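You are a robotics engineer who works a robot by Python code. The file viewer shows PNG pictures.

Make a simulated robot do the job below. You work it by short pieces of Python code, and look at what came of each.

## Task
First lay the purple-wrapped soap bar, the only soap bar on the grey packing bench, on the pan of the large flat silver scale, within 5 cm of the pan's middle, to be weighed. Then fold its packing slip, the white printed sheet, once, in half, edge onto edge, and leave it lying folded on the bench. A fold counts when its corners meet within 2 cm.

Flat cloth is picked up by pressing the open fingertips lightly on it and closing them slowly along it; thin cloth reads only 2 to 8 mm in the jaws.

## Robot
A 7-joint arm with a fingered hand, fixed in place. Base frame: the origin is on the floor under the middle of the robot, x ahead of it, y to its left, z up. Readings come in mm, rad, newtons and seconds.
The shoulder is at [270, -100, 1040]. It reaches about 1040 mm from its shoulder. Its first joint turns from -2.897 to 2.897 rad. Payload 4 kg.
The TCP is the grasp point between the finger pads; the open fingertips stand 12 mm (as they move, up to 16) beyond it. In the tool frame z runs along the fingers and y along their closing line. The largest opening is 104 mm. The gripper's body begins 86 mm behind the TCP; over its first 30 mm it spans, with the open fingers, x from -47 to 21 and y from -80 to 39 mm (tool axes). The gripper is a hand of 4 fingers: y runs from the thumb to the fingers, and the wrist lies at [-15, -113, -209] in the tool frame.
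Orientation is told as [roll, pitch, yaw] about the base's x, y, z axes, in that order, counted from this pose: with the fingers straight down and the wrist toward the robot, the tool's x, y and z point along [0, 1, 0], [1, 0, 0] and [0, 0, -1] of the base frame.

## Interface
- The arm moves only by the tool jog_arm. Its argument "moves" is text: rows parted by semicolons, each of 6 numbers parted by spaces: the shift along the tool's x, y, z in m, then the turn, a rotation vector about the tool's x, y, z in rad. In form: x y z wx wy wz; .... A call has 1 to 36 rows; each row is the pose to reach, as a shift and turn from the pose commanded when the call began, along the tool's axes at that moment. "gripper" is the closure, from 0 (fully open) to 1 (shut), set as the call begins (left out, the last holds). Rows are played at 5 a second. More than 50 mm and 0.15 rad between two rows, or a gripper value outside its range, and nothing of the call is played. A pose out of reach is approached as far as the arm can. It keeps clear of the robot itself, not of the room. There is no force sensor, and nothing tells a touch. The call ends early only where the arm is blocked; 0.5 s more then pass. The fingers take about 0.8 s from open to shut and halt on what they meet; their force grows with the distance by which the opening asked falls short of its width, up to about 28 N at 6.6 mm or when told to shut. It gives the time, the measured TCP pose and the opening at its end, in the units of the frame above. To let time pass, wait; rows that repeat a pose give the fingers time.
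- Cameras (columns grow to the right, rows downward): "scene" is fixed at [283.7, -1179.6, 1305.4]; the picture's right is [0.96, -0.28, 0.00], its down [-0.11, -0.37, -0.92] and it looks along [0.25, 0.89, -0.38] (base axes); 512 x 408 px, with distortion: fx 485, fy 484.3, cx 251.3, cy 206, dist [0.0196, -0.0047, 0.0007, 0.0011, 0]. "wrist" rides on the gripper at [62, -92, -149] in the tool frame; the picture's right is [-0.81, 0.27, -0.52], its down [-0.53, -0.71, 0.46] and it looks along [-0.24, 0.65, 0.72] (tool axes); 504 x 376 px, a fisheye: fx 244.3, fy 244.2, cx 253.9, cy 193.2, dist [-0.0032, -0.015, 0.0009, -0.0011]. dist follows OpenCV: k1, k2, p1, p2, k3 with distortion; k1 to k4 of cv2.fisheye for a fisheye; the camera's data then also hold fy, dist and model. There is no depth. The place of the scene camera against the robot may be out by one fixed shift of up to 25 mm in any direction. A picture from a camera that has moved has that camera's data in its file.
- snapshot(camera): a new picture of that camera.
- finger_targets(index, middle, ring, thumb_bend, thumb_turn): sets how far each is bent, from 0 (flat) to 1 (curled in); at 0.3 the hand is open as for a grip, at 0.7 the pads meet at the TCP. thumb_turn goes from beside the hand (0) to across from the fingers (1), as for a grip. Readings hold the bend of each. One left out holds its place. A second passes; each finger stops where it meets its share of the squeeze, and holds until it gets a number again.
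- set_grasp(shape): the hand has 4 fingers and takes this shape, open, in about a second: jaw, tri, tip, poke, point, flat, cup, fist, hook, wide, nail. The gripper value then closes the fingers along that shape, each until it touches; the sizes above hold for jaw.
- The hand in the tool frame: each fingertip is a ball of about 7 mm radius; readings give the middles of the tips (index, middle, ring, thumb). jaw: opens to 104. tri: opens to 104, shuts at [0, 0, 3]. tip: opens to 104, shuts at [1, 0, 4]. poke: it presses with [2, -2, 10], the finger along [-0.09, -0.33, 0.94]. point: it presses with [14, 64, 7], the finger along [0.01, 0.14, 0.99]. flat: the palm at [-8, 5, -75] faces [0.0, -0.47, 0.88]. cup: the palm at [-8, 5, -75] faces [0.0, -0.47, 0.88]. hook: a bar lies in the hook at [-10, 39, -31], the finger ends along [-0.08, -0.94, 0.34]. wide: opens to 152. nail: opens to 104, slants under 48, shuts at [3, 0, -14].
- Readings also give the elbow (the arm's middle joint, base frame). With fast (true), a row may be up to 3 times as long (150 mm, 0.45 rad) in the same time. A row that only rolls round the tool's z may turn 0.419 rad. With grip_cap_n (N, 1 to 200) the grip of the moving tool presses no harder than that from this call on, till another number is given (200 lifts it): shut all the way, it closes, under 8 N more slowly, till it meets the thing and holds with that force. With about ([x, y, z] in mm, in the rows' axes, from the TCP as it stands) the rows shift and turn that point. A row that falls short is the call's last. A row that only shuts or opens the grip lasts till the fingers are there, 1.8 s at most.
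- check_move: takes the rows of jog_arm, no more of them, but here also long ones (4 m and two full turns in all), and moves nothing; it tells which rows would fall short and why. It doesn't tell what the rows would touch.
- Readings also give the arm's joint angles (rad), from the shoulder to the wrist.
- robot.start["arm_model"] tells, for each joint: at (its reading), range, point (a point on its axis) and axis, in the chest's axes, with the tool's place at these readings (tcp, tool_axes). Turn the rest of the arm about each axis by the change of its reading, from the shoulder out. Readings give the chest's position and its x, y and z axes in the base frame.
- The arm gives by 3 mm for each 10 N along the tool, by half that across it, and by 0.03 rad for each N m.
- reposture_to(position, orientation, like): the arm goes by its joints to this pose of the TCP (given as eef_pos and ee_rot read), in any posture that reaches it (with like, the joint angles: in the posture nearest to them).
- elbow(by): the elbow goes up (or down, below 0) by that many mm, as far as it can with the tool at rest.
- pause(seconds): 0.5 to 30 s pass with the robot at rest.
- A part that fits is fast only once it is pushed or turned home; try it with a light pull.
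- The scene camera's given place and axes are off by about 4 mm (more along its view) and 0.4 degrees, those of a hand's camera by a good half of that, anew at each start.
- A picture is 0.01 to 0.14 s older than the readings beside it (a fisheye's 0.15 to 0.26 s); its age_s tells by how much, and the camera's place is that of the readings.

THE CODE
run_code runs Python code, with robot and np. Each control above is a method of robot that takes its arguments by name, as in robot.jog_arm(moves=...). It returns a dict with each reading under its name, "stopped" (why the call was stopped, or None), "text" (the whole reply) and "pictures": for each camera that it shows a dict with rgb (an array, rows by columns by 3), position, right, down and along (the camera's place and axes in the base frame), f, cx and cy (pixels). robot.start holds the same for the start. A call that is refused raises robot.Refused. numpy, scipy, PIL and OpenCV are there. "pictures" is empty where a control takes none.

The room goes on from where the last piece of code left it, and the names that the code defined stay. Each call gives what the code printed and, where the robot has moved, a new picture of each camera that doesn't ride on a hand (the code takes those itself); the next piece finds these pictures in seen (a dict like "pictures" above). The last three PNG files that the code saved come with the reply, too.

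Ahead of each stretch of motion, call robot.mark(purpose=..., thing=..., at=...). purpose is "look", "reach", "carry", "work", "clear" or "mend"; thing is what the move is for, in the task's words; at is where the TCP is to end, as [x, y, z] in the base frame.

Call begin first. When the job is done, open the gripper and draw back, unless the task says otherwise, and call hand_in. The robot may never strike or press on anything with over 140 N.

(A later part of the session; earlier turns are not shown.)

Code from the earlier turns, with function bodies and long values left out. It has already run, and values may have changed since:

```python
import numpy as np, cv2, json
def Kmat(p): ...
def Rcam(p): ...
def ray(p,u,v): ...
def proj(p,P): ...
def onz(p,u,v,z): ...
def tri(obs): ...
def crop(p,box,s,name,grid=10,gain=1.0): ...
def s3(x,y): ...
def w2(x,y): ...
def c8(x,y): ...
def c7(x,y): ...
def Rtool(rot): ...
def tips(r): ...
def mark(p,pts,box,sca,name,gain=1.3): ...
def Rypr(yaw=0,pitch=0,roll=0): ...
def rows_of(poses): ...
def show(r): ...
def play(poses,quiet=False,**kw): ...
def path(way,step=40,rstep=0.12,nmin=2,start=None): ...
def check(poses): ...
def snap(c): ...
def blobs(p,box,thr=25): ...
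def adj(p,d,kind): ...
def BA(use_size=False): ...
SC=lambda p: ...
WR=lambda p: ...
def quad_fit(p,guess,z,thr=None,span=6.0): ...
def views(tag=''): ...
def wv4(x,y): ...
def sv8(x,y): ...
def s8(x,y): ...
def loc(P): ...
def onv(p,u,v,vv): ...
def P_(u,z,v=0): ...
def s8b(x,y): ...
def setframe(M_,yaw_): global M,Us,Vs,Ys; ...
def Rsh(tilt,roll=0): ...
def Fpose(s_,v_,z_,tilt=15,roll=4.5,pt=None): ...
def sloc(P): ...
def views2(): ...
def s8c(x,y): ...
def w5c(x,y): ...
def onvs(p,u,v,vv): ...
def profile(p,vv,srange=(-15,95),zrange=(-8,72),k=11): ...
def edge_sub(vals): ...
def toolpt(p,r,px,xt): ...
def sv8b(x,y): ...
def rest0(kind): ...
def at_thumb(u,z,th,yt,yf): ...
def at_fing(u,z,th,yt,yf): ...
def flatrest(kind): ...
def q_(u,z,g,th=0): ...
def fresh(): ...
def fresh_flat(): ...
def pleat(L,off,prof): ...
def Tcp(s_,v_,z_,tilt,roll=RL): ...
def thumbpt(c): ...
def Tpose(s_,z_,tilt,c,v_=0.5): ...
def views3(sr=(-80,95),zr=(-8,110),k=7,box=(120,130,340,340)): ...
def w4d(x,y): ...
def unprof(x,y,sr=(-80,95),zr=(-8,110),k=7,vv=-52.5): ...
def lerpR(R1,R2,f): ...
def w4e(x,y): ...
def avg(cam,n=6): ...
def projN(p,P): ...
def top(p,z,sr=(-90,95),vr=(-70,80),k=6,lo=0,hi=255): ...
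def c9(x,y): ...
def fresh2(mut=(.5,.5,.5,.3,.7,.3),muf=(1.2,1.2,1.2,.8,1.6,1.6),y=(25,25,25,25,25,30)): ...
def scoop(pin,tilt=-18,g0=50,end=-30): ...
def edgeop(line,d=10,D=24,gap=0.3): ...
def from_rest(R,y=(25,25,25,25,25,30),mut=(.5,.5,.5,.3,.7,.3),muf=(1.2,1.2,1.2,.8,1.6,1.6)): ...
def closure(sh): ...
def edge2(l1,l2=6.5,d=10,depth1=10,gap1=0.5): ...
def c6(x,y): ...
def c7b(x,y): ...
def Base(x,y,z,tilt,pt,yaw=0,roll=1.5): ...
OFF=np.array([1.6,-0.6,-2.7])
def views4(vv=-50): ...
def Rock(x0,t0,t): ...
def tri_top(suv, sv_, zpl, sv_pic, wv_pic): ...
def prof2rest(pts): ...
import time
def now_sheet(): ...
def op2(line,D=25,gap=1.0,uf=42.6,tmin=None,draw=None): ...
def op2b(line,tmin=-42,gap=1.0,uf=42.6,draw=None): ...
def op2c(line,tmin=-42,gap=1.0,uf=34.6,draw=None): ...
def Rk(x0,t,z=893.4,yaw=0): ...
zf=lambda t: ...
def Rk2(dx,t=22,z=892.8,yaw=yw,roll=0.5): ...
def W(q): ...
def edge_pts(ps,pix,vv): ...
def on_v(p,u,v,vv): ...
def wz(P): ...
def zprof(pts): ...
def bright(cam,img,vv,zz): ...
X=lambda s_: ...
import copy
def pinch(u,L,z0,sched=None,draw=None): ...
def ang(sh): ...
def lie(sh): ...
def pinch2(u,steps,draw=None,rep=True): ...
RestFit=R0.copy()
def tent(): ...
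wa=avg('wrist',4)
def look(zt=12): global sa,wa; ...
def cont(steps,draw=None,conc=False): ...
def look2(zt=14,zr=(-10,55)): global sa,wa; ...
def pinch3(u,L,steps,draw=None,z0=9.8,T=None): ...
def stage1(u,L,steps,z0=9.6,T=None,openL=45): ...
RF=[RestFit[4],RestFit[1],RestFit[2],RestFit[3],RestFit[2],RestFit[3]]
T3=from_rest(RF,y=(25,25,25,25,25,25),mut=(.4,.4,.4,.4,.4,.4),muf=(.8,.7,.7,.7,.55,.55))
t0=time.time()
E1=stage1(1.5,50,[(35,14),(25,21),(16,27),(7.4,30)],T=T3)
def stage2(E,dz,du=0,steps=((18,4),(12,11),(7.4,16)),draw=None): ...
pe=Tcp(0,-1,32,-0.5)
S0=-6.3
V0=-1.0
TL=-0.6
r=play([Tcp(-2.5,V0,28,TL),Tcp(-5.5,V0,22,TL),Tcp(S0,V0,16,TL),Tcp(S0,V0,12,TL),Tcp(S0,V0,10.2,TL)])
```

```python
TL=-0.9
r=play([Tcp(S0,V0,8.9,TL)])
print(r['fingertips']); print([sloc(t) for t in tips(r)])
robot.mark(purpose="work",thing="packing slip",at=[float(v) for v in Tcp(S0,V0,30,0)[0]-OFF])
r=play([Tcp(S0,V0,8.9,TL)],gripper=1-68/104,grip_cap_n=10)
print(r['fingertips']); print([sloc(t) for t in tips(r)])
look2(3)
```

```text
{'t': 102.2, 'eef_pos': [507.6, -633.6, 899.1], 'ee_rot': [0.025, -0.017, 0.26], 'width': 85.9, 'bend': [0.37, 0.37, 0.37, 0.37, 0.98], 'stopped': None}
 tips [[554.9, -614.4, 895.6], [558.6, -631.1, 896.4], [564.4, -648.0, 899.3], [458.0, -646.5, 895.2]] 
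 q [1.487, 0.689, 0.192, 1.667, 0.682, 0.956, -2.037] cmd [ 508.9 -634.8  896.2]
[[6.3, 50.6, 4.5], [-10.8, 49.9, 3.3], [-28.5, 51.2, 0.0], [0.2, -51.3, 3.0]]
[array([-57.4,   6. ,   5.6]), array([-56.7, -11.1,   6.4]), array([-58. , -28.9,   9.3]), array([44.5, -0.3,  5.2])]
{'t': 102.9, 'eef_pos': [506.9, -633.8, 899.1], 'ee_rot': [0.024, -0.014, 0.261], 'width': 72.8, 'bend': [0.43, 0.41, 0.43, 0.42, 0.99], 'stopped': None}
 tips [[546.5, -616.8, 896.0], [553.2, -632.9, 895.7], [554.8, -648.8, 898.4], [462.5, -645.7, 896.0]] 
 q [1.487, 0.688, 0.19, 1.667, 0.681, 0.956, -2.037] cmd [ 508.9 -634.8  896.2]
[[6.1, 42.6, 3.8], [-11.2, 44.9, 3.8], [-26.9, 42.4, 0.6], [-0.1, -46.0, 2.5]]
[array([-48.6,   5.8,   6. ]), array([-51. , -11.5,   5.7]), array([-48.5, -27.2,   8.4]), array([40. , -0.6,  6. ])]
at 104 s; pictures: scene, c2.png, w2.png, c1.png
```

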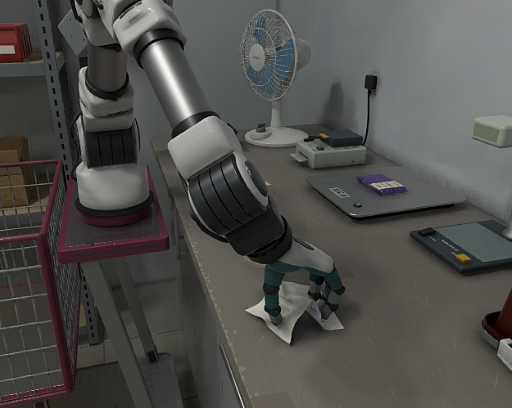

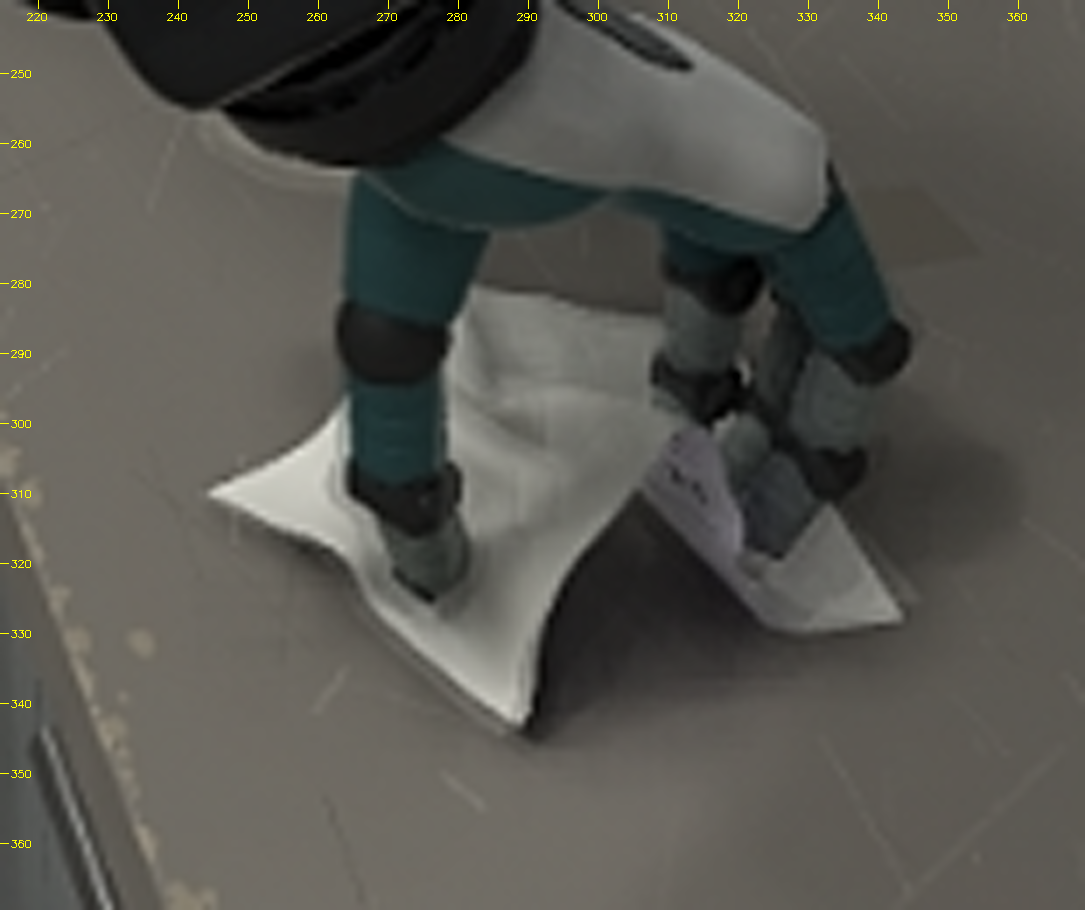

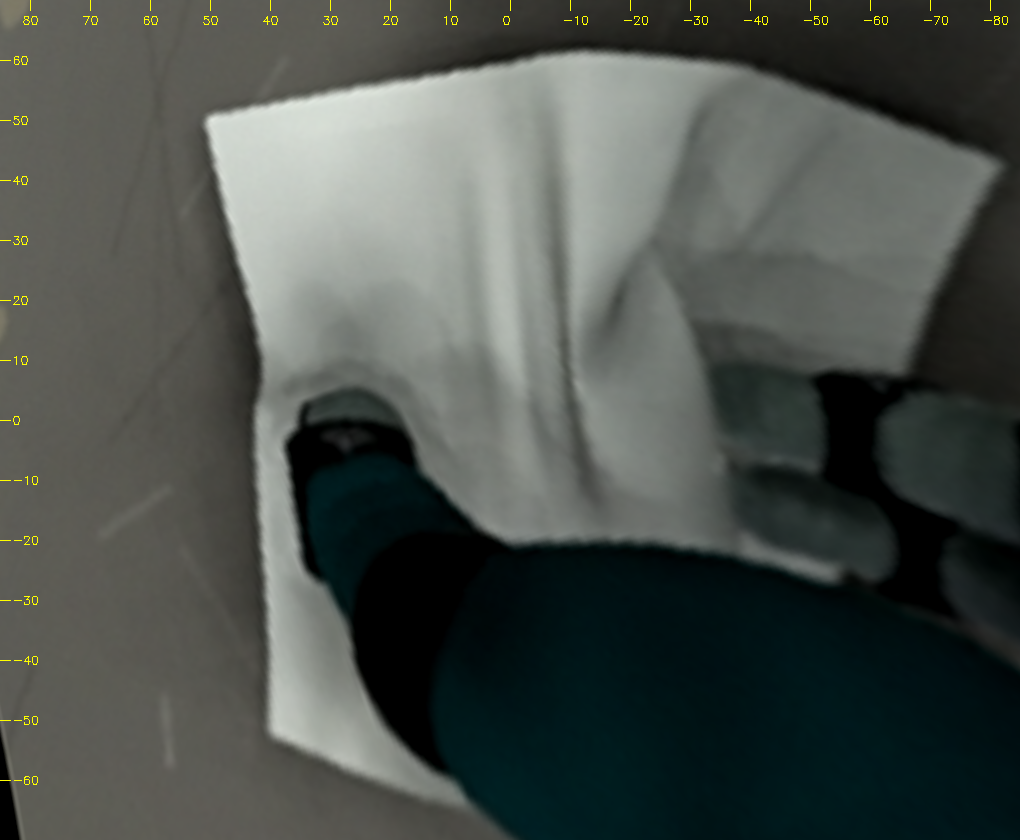

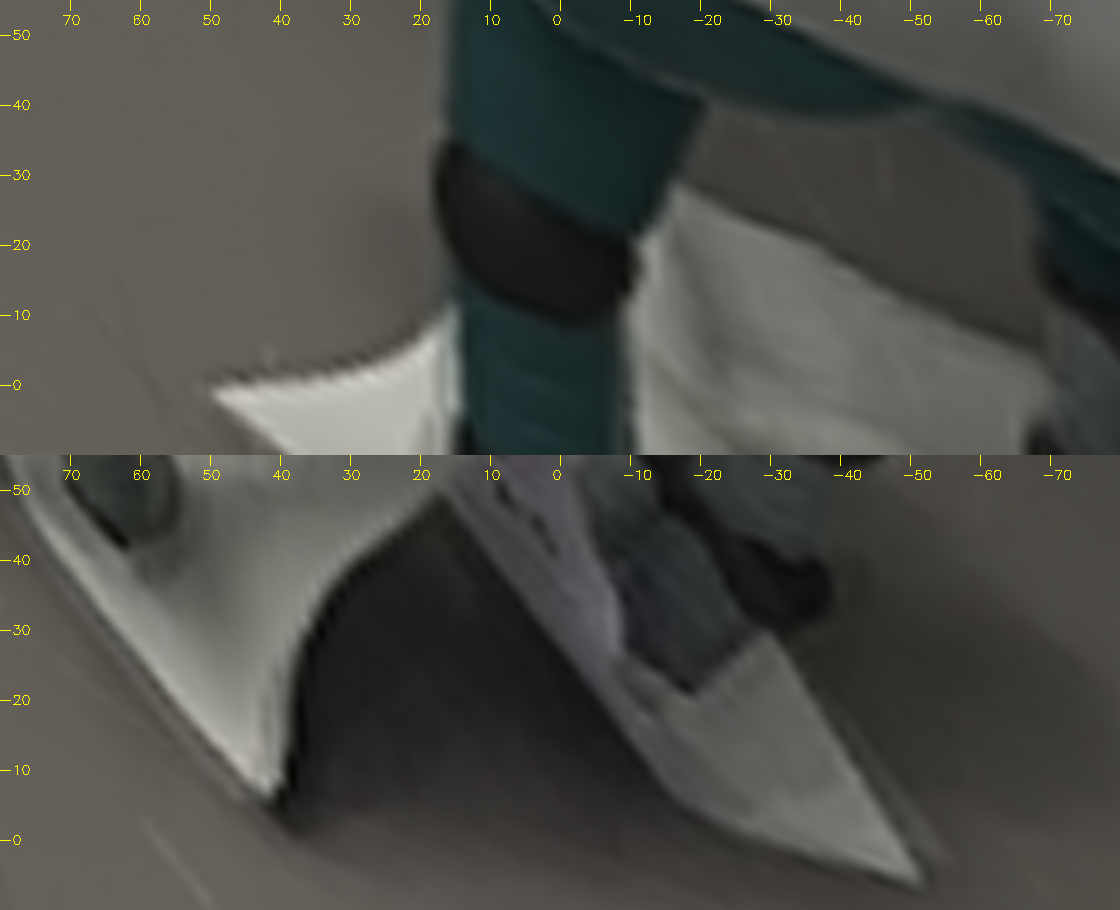

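```python
look2(3,(-10,70))
crop(wa,(130,120,340,340),4,'w3.png',grid=20,gain=1.5)
```

```text
at 104 s; pictures: w2.png, c1.png, w3.png
```

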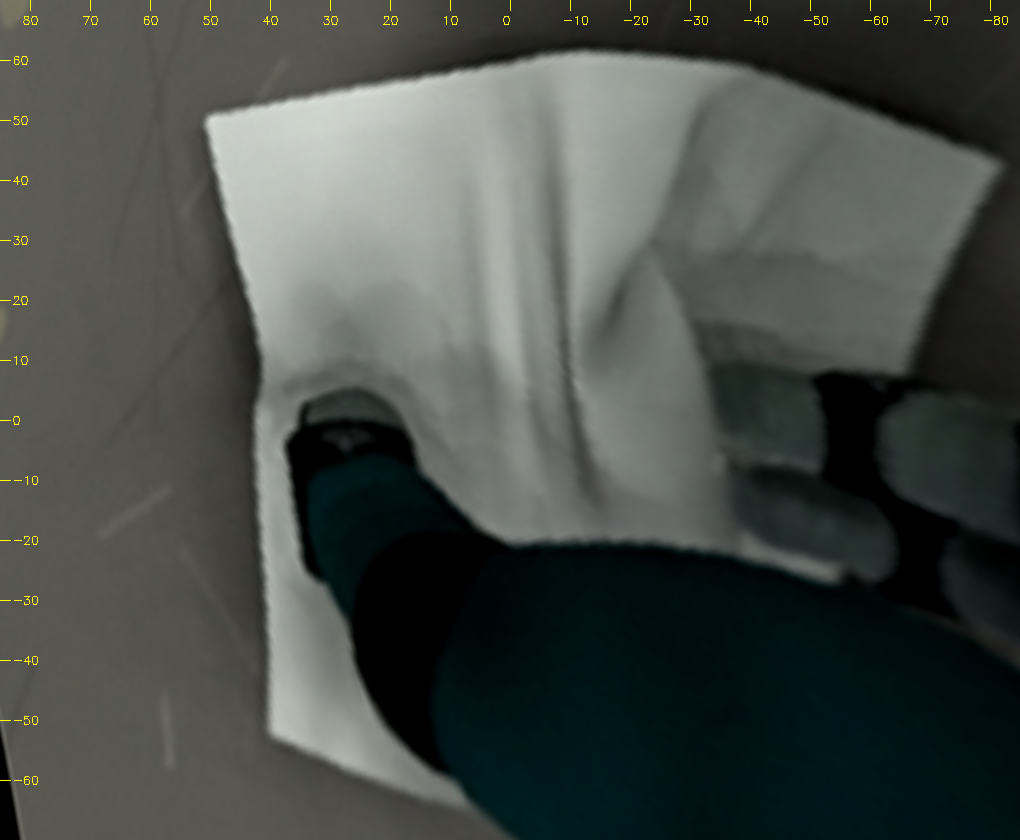

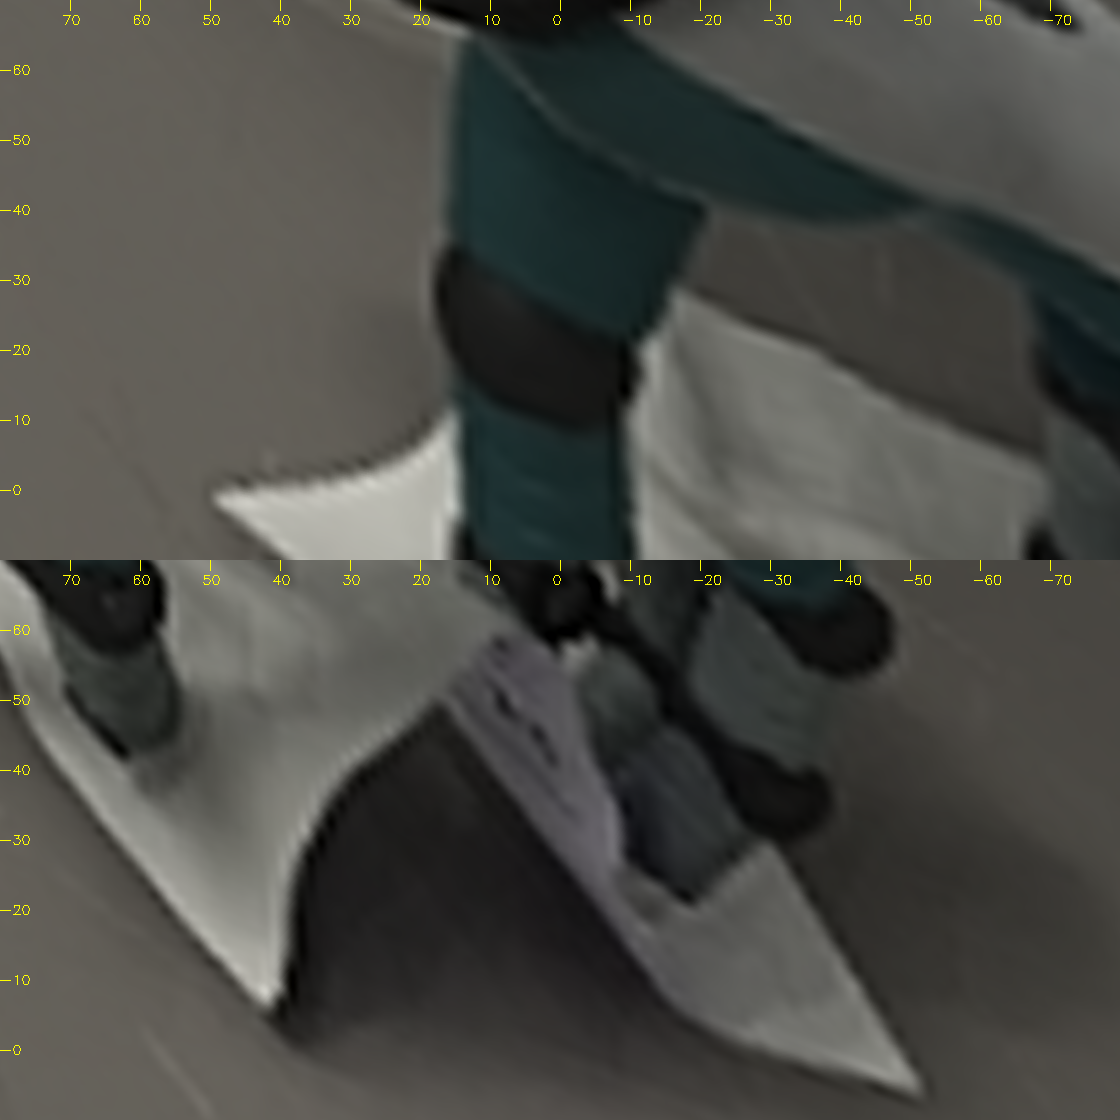

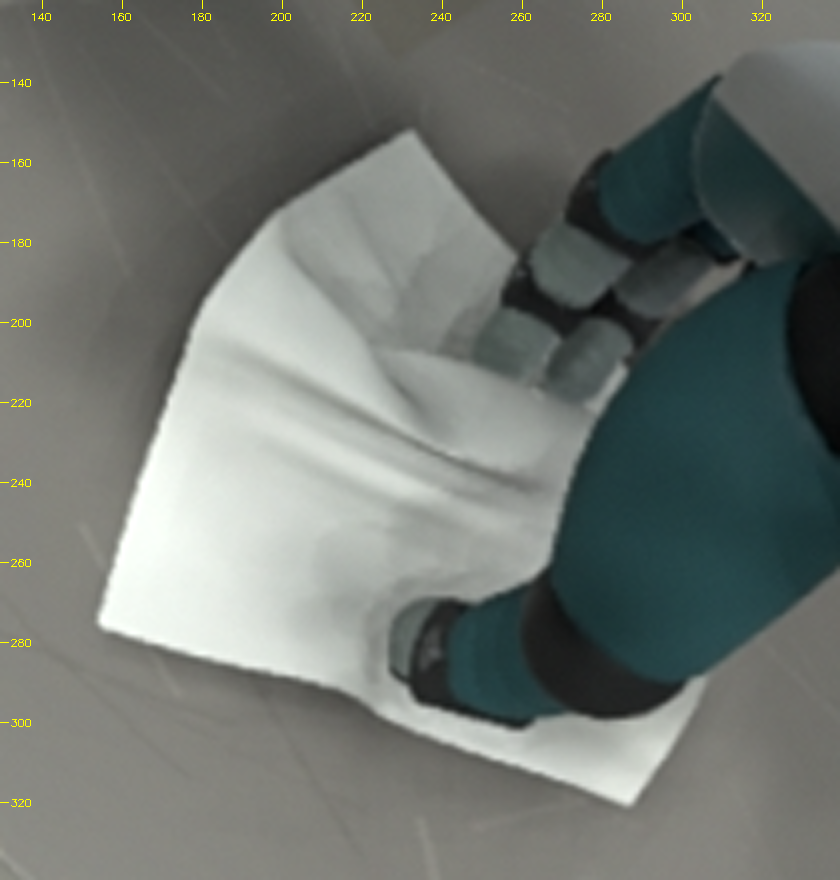

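```python
r=play([Tcp(S0,V0,z,TL*0.5) for z in (11.5,14)],gripper=1-50/104,grip_cap_n=10)
print(r['fingertips']); print([sloc(t) for t in tips(r)])
look2(8,(-10,70))
```

```text
{'t': 104.6, 'eef_pos': [506.1, -633.0, 901.7], 'ee_rot': [0.026, -0.007, 0.256], 'width': 49.5, 'bend': [0.51, 0.51, 0.51, 0.51, 1.0], 'stopped': None}
 tips [[535.8, -619.2, 898.1], [540.0, -635.4, 896.7], [544.0, -651.1, 901.4], [475.0, -640.9, 898.5]] 
 q [1.482, 0.682, 0.187, 1.667, 0.674, 0.96, -2.026] cmd [ 508.9 -634.8  901.3]
[[5.7, 32.2, 4.0], [-11.0, 32.2, 4.9], [-27.1, 32.1, -0.2], [0.2, -32.1, 3.0]]
[array([-37.7,   6.2,   8.1]), array([-37.7, -10.4,   6.7]), array([-37.5, -26.7,  11.4]), array([26.6,  0.8,  8.5])]
at 105 s; pictures: scene, c2.png, w2.png, c1.png
```

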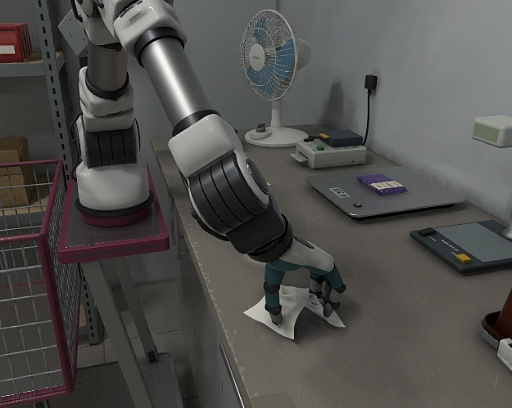

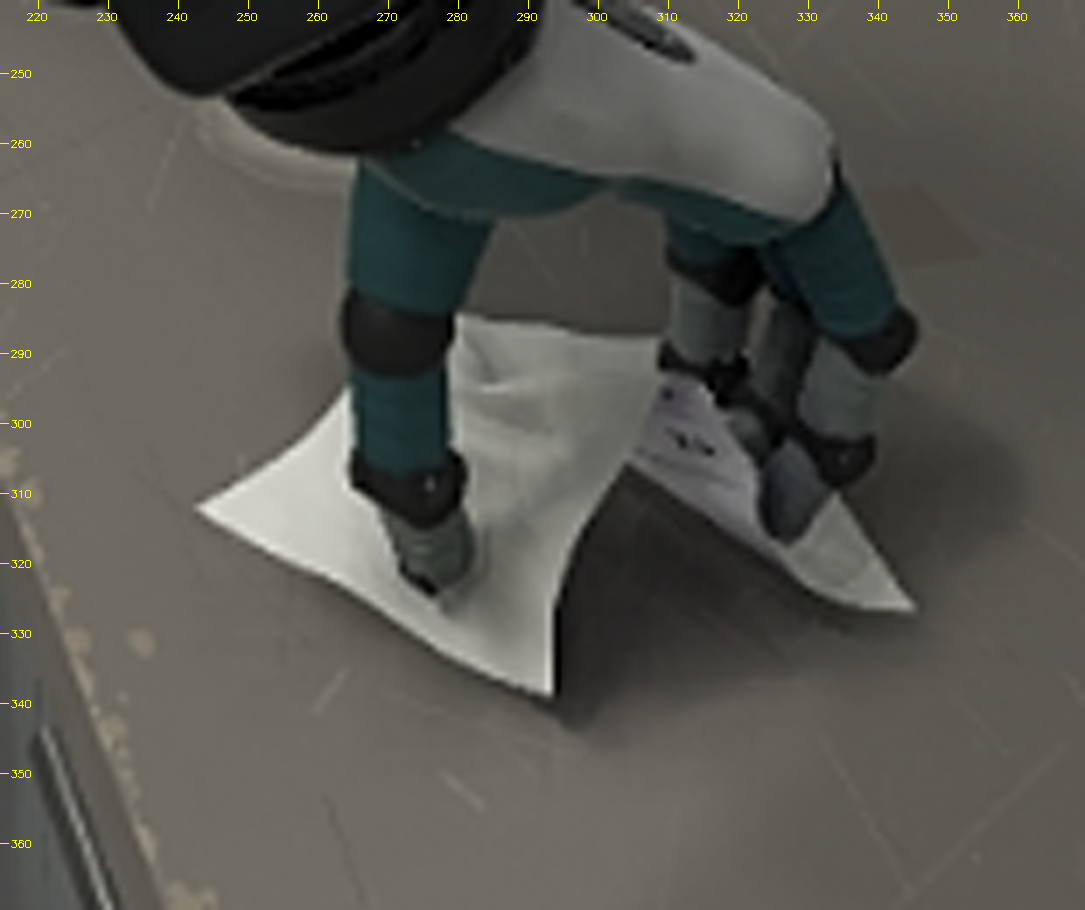

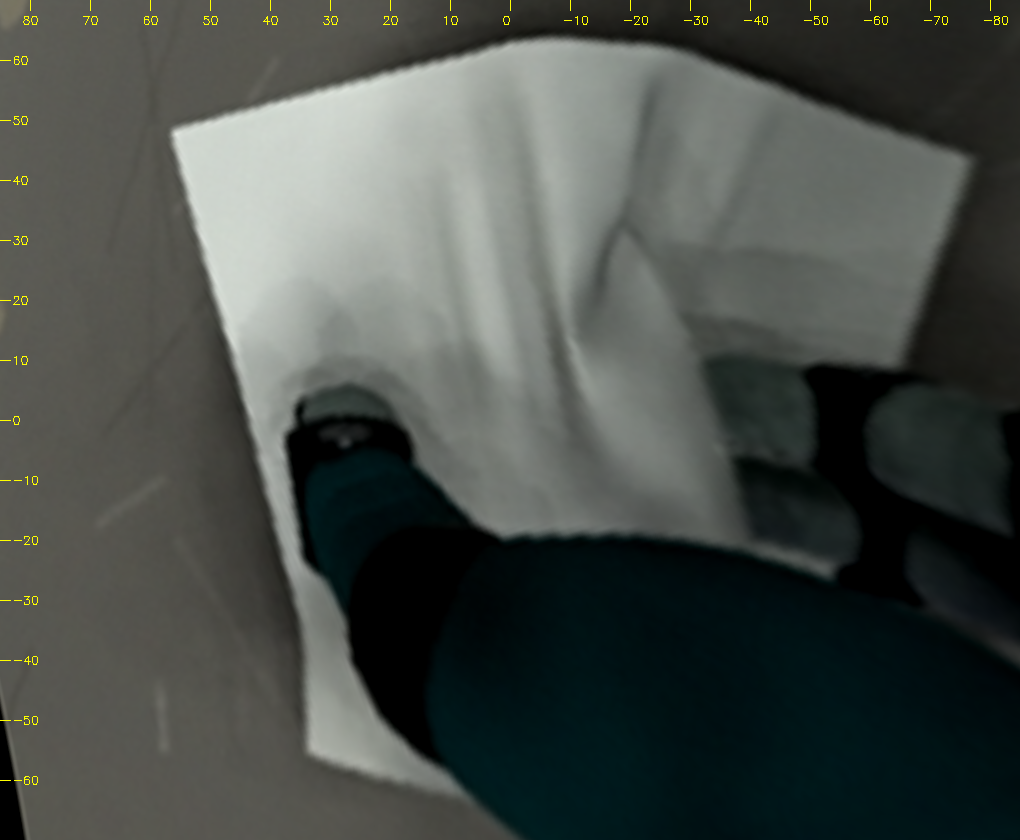

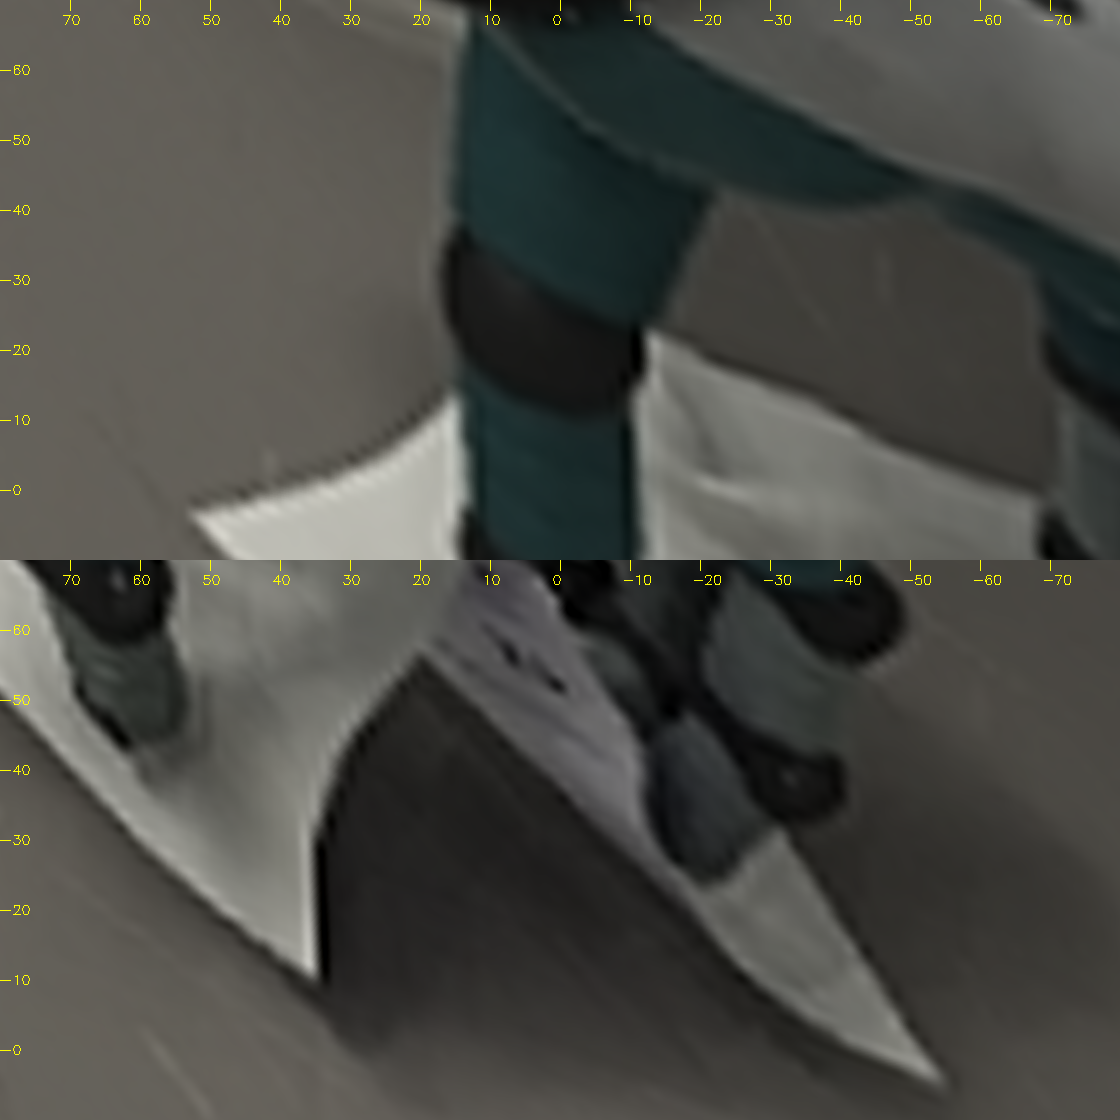

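```python
sa=avg('scene',10); wa=avg('wrist',8)
crop(wa,(150,140,310,310),6,'w3.png',grid=10,gain=1.5)
crop(sa,(235,270,355,350),9,'c2.png',grid=10,gain=1.3)
print(tri_top((242,312),(56.7,48.3),8,sa,wa),tri_top((293.3,339),(33.8,-55.3),8,sa,wa))
print([sloc(onz(SC(sa),345.7,326.7,890+z)) for z in (0,3,6,9)])
```

```text
(array([55.4, 47.9, -0. ]), np.float64(0.6)) (array([ 35.5, -52.4,  11.5]), np.float64(1.0))
[array([-50.5, -56.1,   0. ]), array([-47.7, -59.1,   3. ]), array([-44.8, -62.1,   6. ]), array([-42. , -65.1,   9. ])]
at 105 s; pictures: w3.png, c2.png
```

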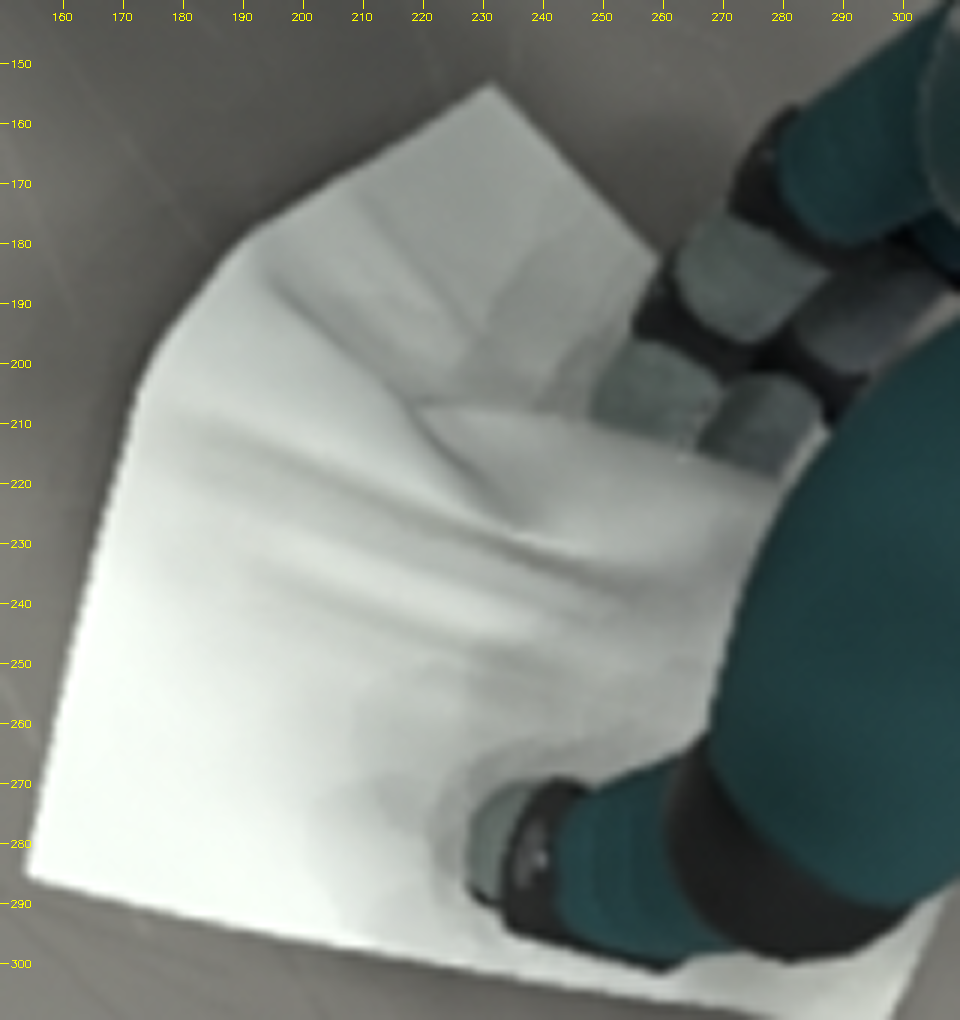

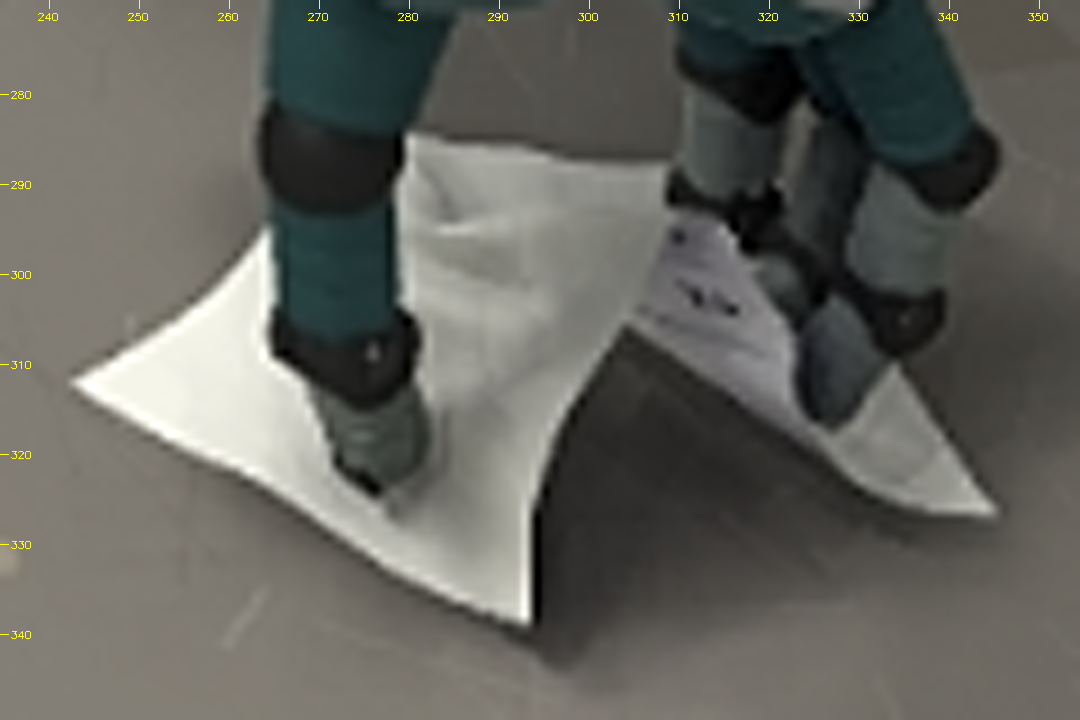

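```python
robot.mark(purpose="mend",thing="packing slip",at=[float(v) for v in Tcp(S0,25,10,0)[0]-OFF])
poses=[Tcp(S0,V0,15,0),Tcp(S0,V0,18,0),Tcp(S0,V0+1,25,0),Tcp(S0,8,34,0),Tcp(S0,18,39,0),Tcp(S0,24,40,0)]
r=play(poses,gripper=1-90/104,grip_cap_n=6)
print(r['fingertips']); print([sloc(t) for t in tips(r)])
look2(3,(-10,70))
```

```text
{'t': 106.3, 'eef_pos': [502.2, -608.6, 927.1], 'ee_rot': [0.027, 0.0, 0.259], 'width': 88.9, 'bend': [0.35, 0.35, 0.36, 0.36, 0.98], 'stopped': None}
 tips [[551.0, -588.9, 923.0], [555.6, -606.2, 922.0], [559.5, -622.7, 925.8], [451.8, -621.7, 923.8]] 
 q [1.487, 0.6, 0.188, 1.74, 0.675, 0.965, -2.018] cmd [ 502.5 -610.7  927.3]
[[6.4, 52.2, 4.3], [-11.5, 52.2, 4.8], [-28.3, 51.8, 0.5], [0.2, -52.1, 3.3]]
[array([-60.1,  31.6,  33. ]), array([-60.1,  13.8,  32. ]), array([-59.7,  -3.2,  35.8]), array([44.2, 25.3, 33.8])]
at 106 s; pictures: scene, c2.png, w2.png, c1.png
```

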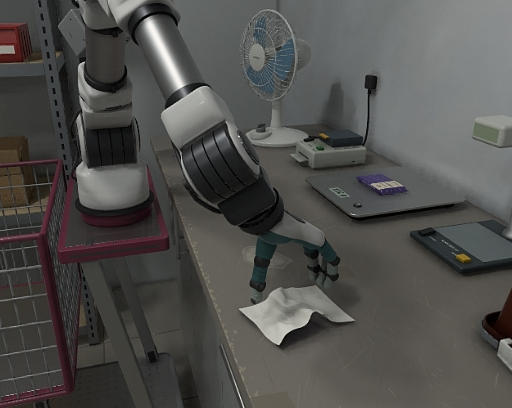

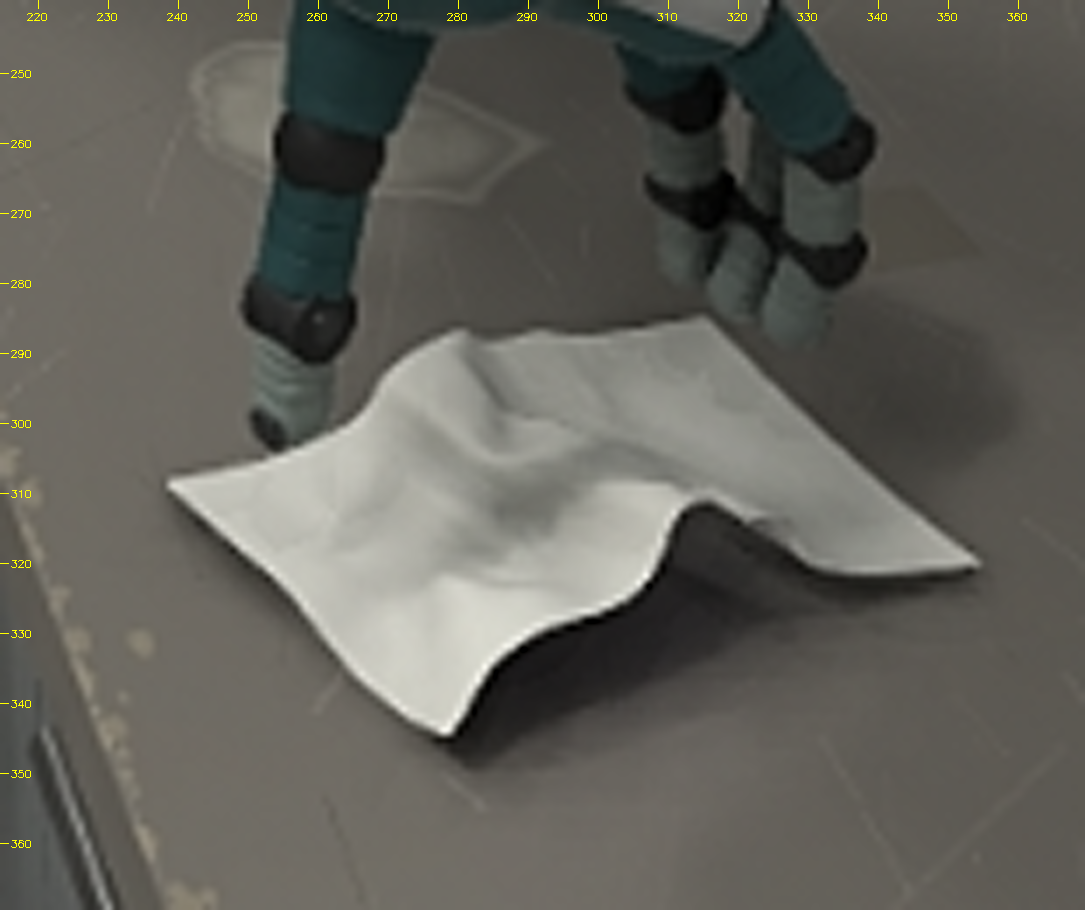

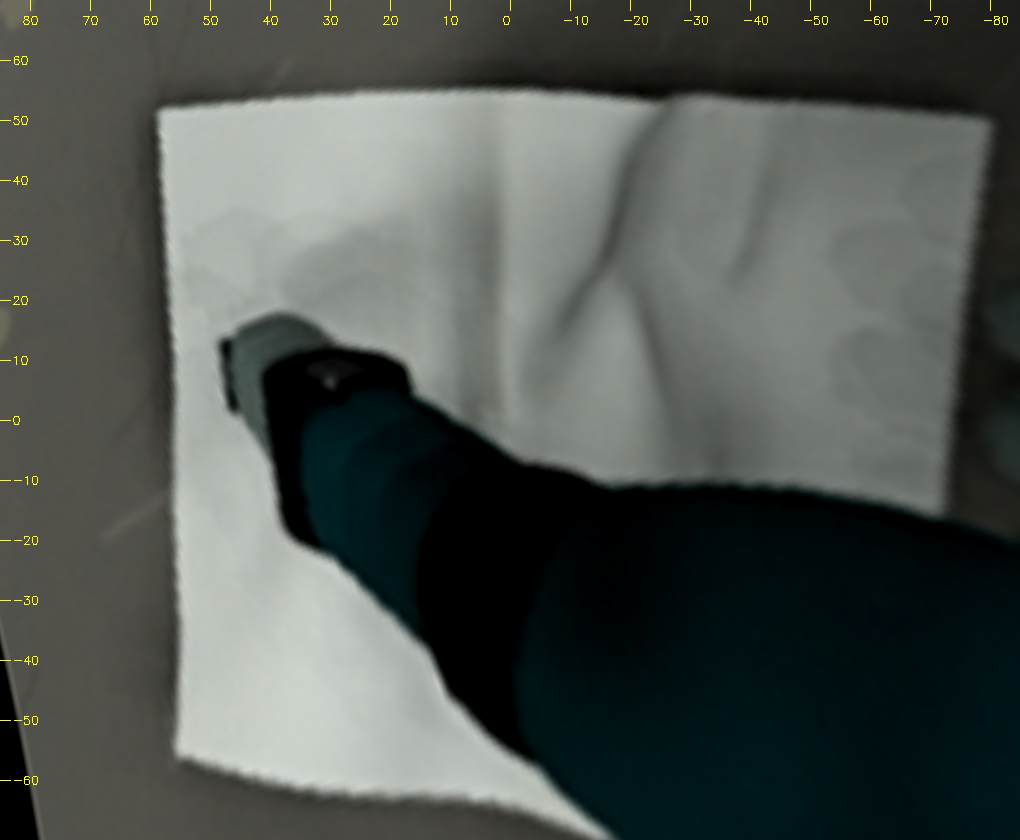

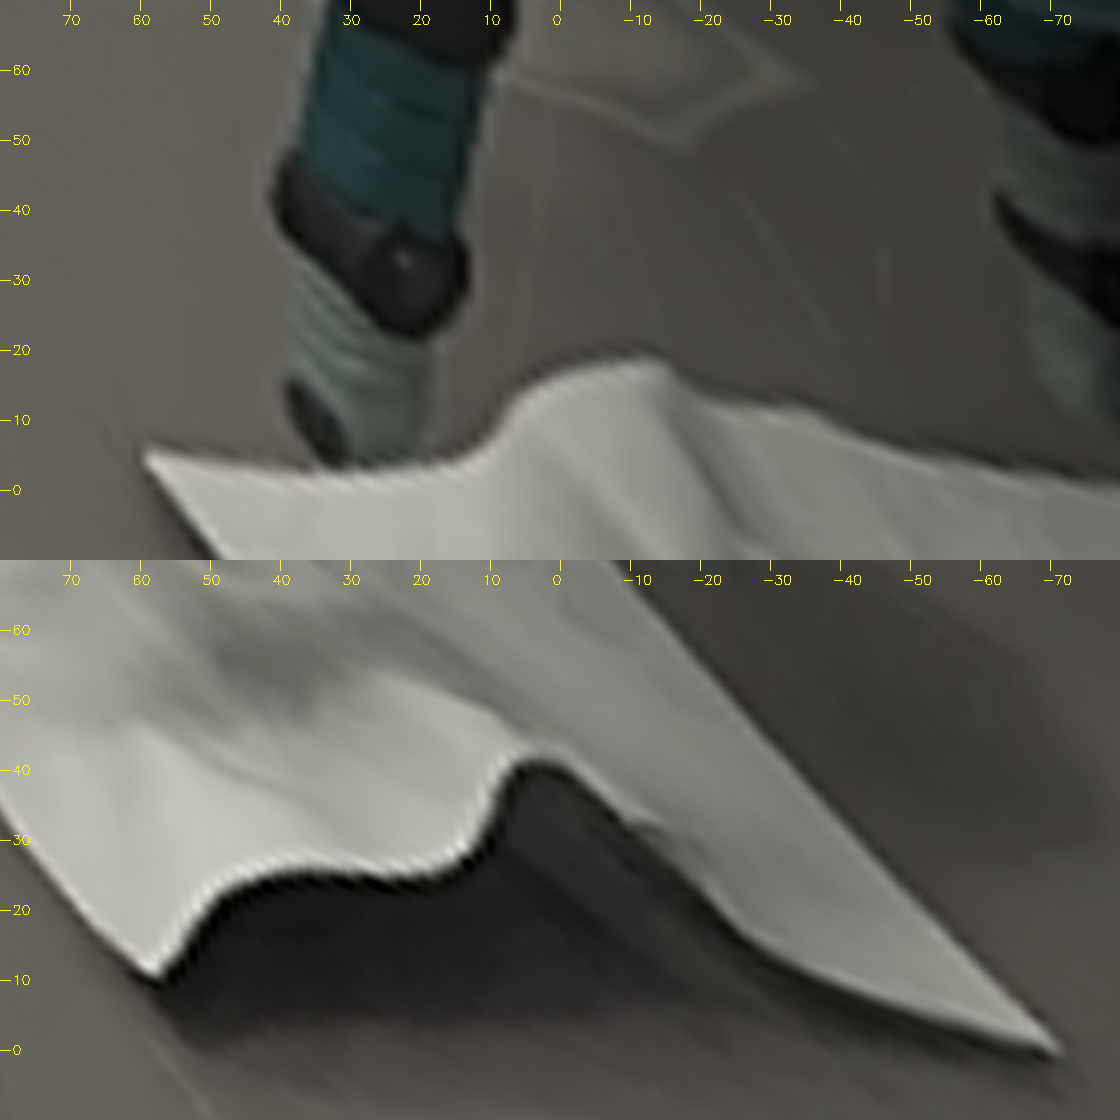

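```python
sa=avg('scene',12); wa=avg('wrist',8); ps=SC(sa); pw=WR(wa); g=wa['rgb'].mean(2)
pixm=[(278.3,345.3),(281,340),(284.5,335),(289,331),(294,328.8),(299,327.3),(303,325.5),(306.5,323),(309,318.5),(311,313.7),(313.5,311.3),(316.5,311.2),(321,314),(326,317),(330,320.3),(336,322),(344,321.7),(355,320.3)]
o=np.array(ps['position'])
for u,v in pixm[:8]:
    d=ray(ps,u,v); vs=np.arange(-38,-62,-0.25); T_=(vs-(o-M)@Vs)/(d@Vs); Q=o+T_[:,None]*d; b=wz(Q); i=np.argmin(np.diff(b)); print((u,v),sloc(Q[i]))
print(tri_top((238.3,308.8),(58.7,52),3,sa,wa),tri_top((315.5,284.7),(-80.5,50.3),3,sa,wa),sloc(onz(ps,355,320.3,890.7)))
crop(sa,(265,295,365,355),11,'c2.png',grid=5,gain=1.3)
crop(sa,(230,275,330,325),11,'c3.png',grid=5,gain=1.2)
```

```text
(278.3, 345.3) [ 54.9 -45.7   4.5]
(281, 340) [ 52.9 -48.7  14.1]
(284.5, 335) [ 46.6 -47.2  18.5]
(289, 331) [ 39.2 -46.7  21.6]
(294, 328.8) [ 31.5 -47.   22.2]
(299, 327.3) [ 23.8 -47.5  22. ]
(303, 325.5) [ 17.3 -47.5  22.3]
(306.5, 323) [ 11.5 -47.3  24. ]
(array([59.1, 52.3,  4.3]), np.float64(0.5)) (array([-80.8,  50.2,   1.7]), np.float64(1.2)) [-70.9 -52.3   0.7]
at 106 s; pictures: c2.png, c3.png
```

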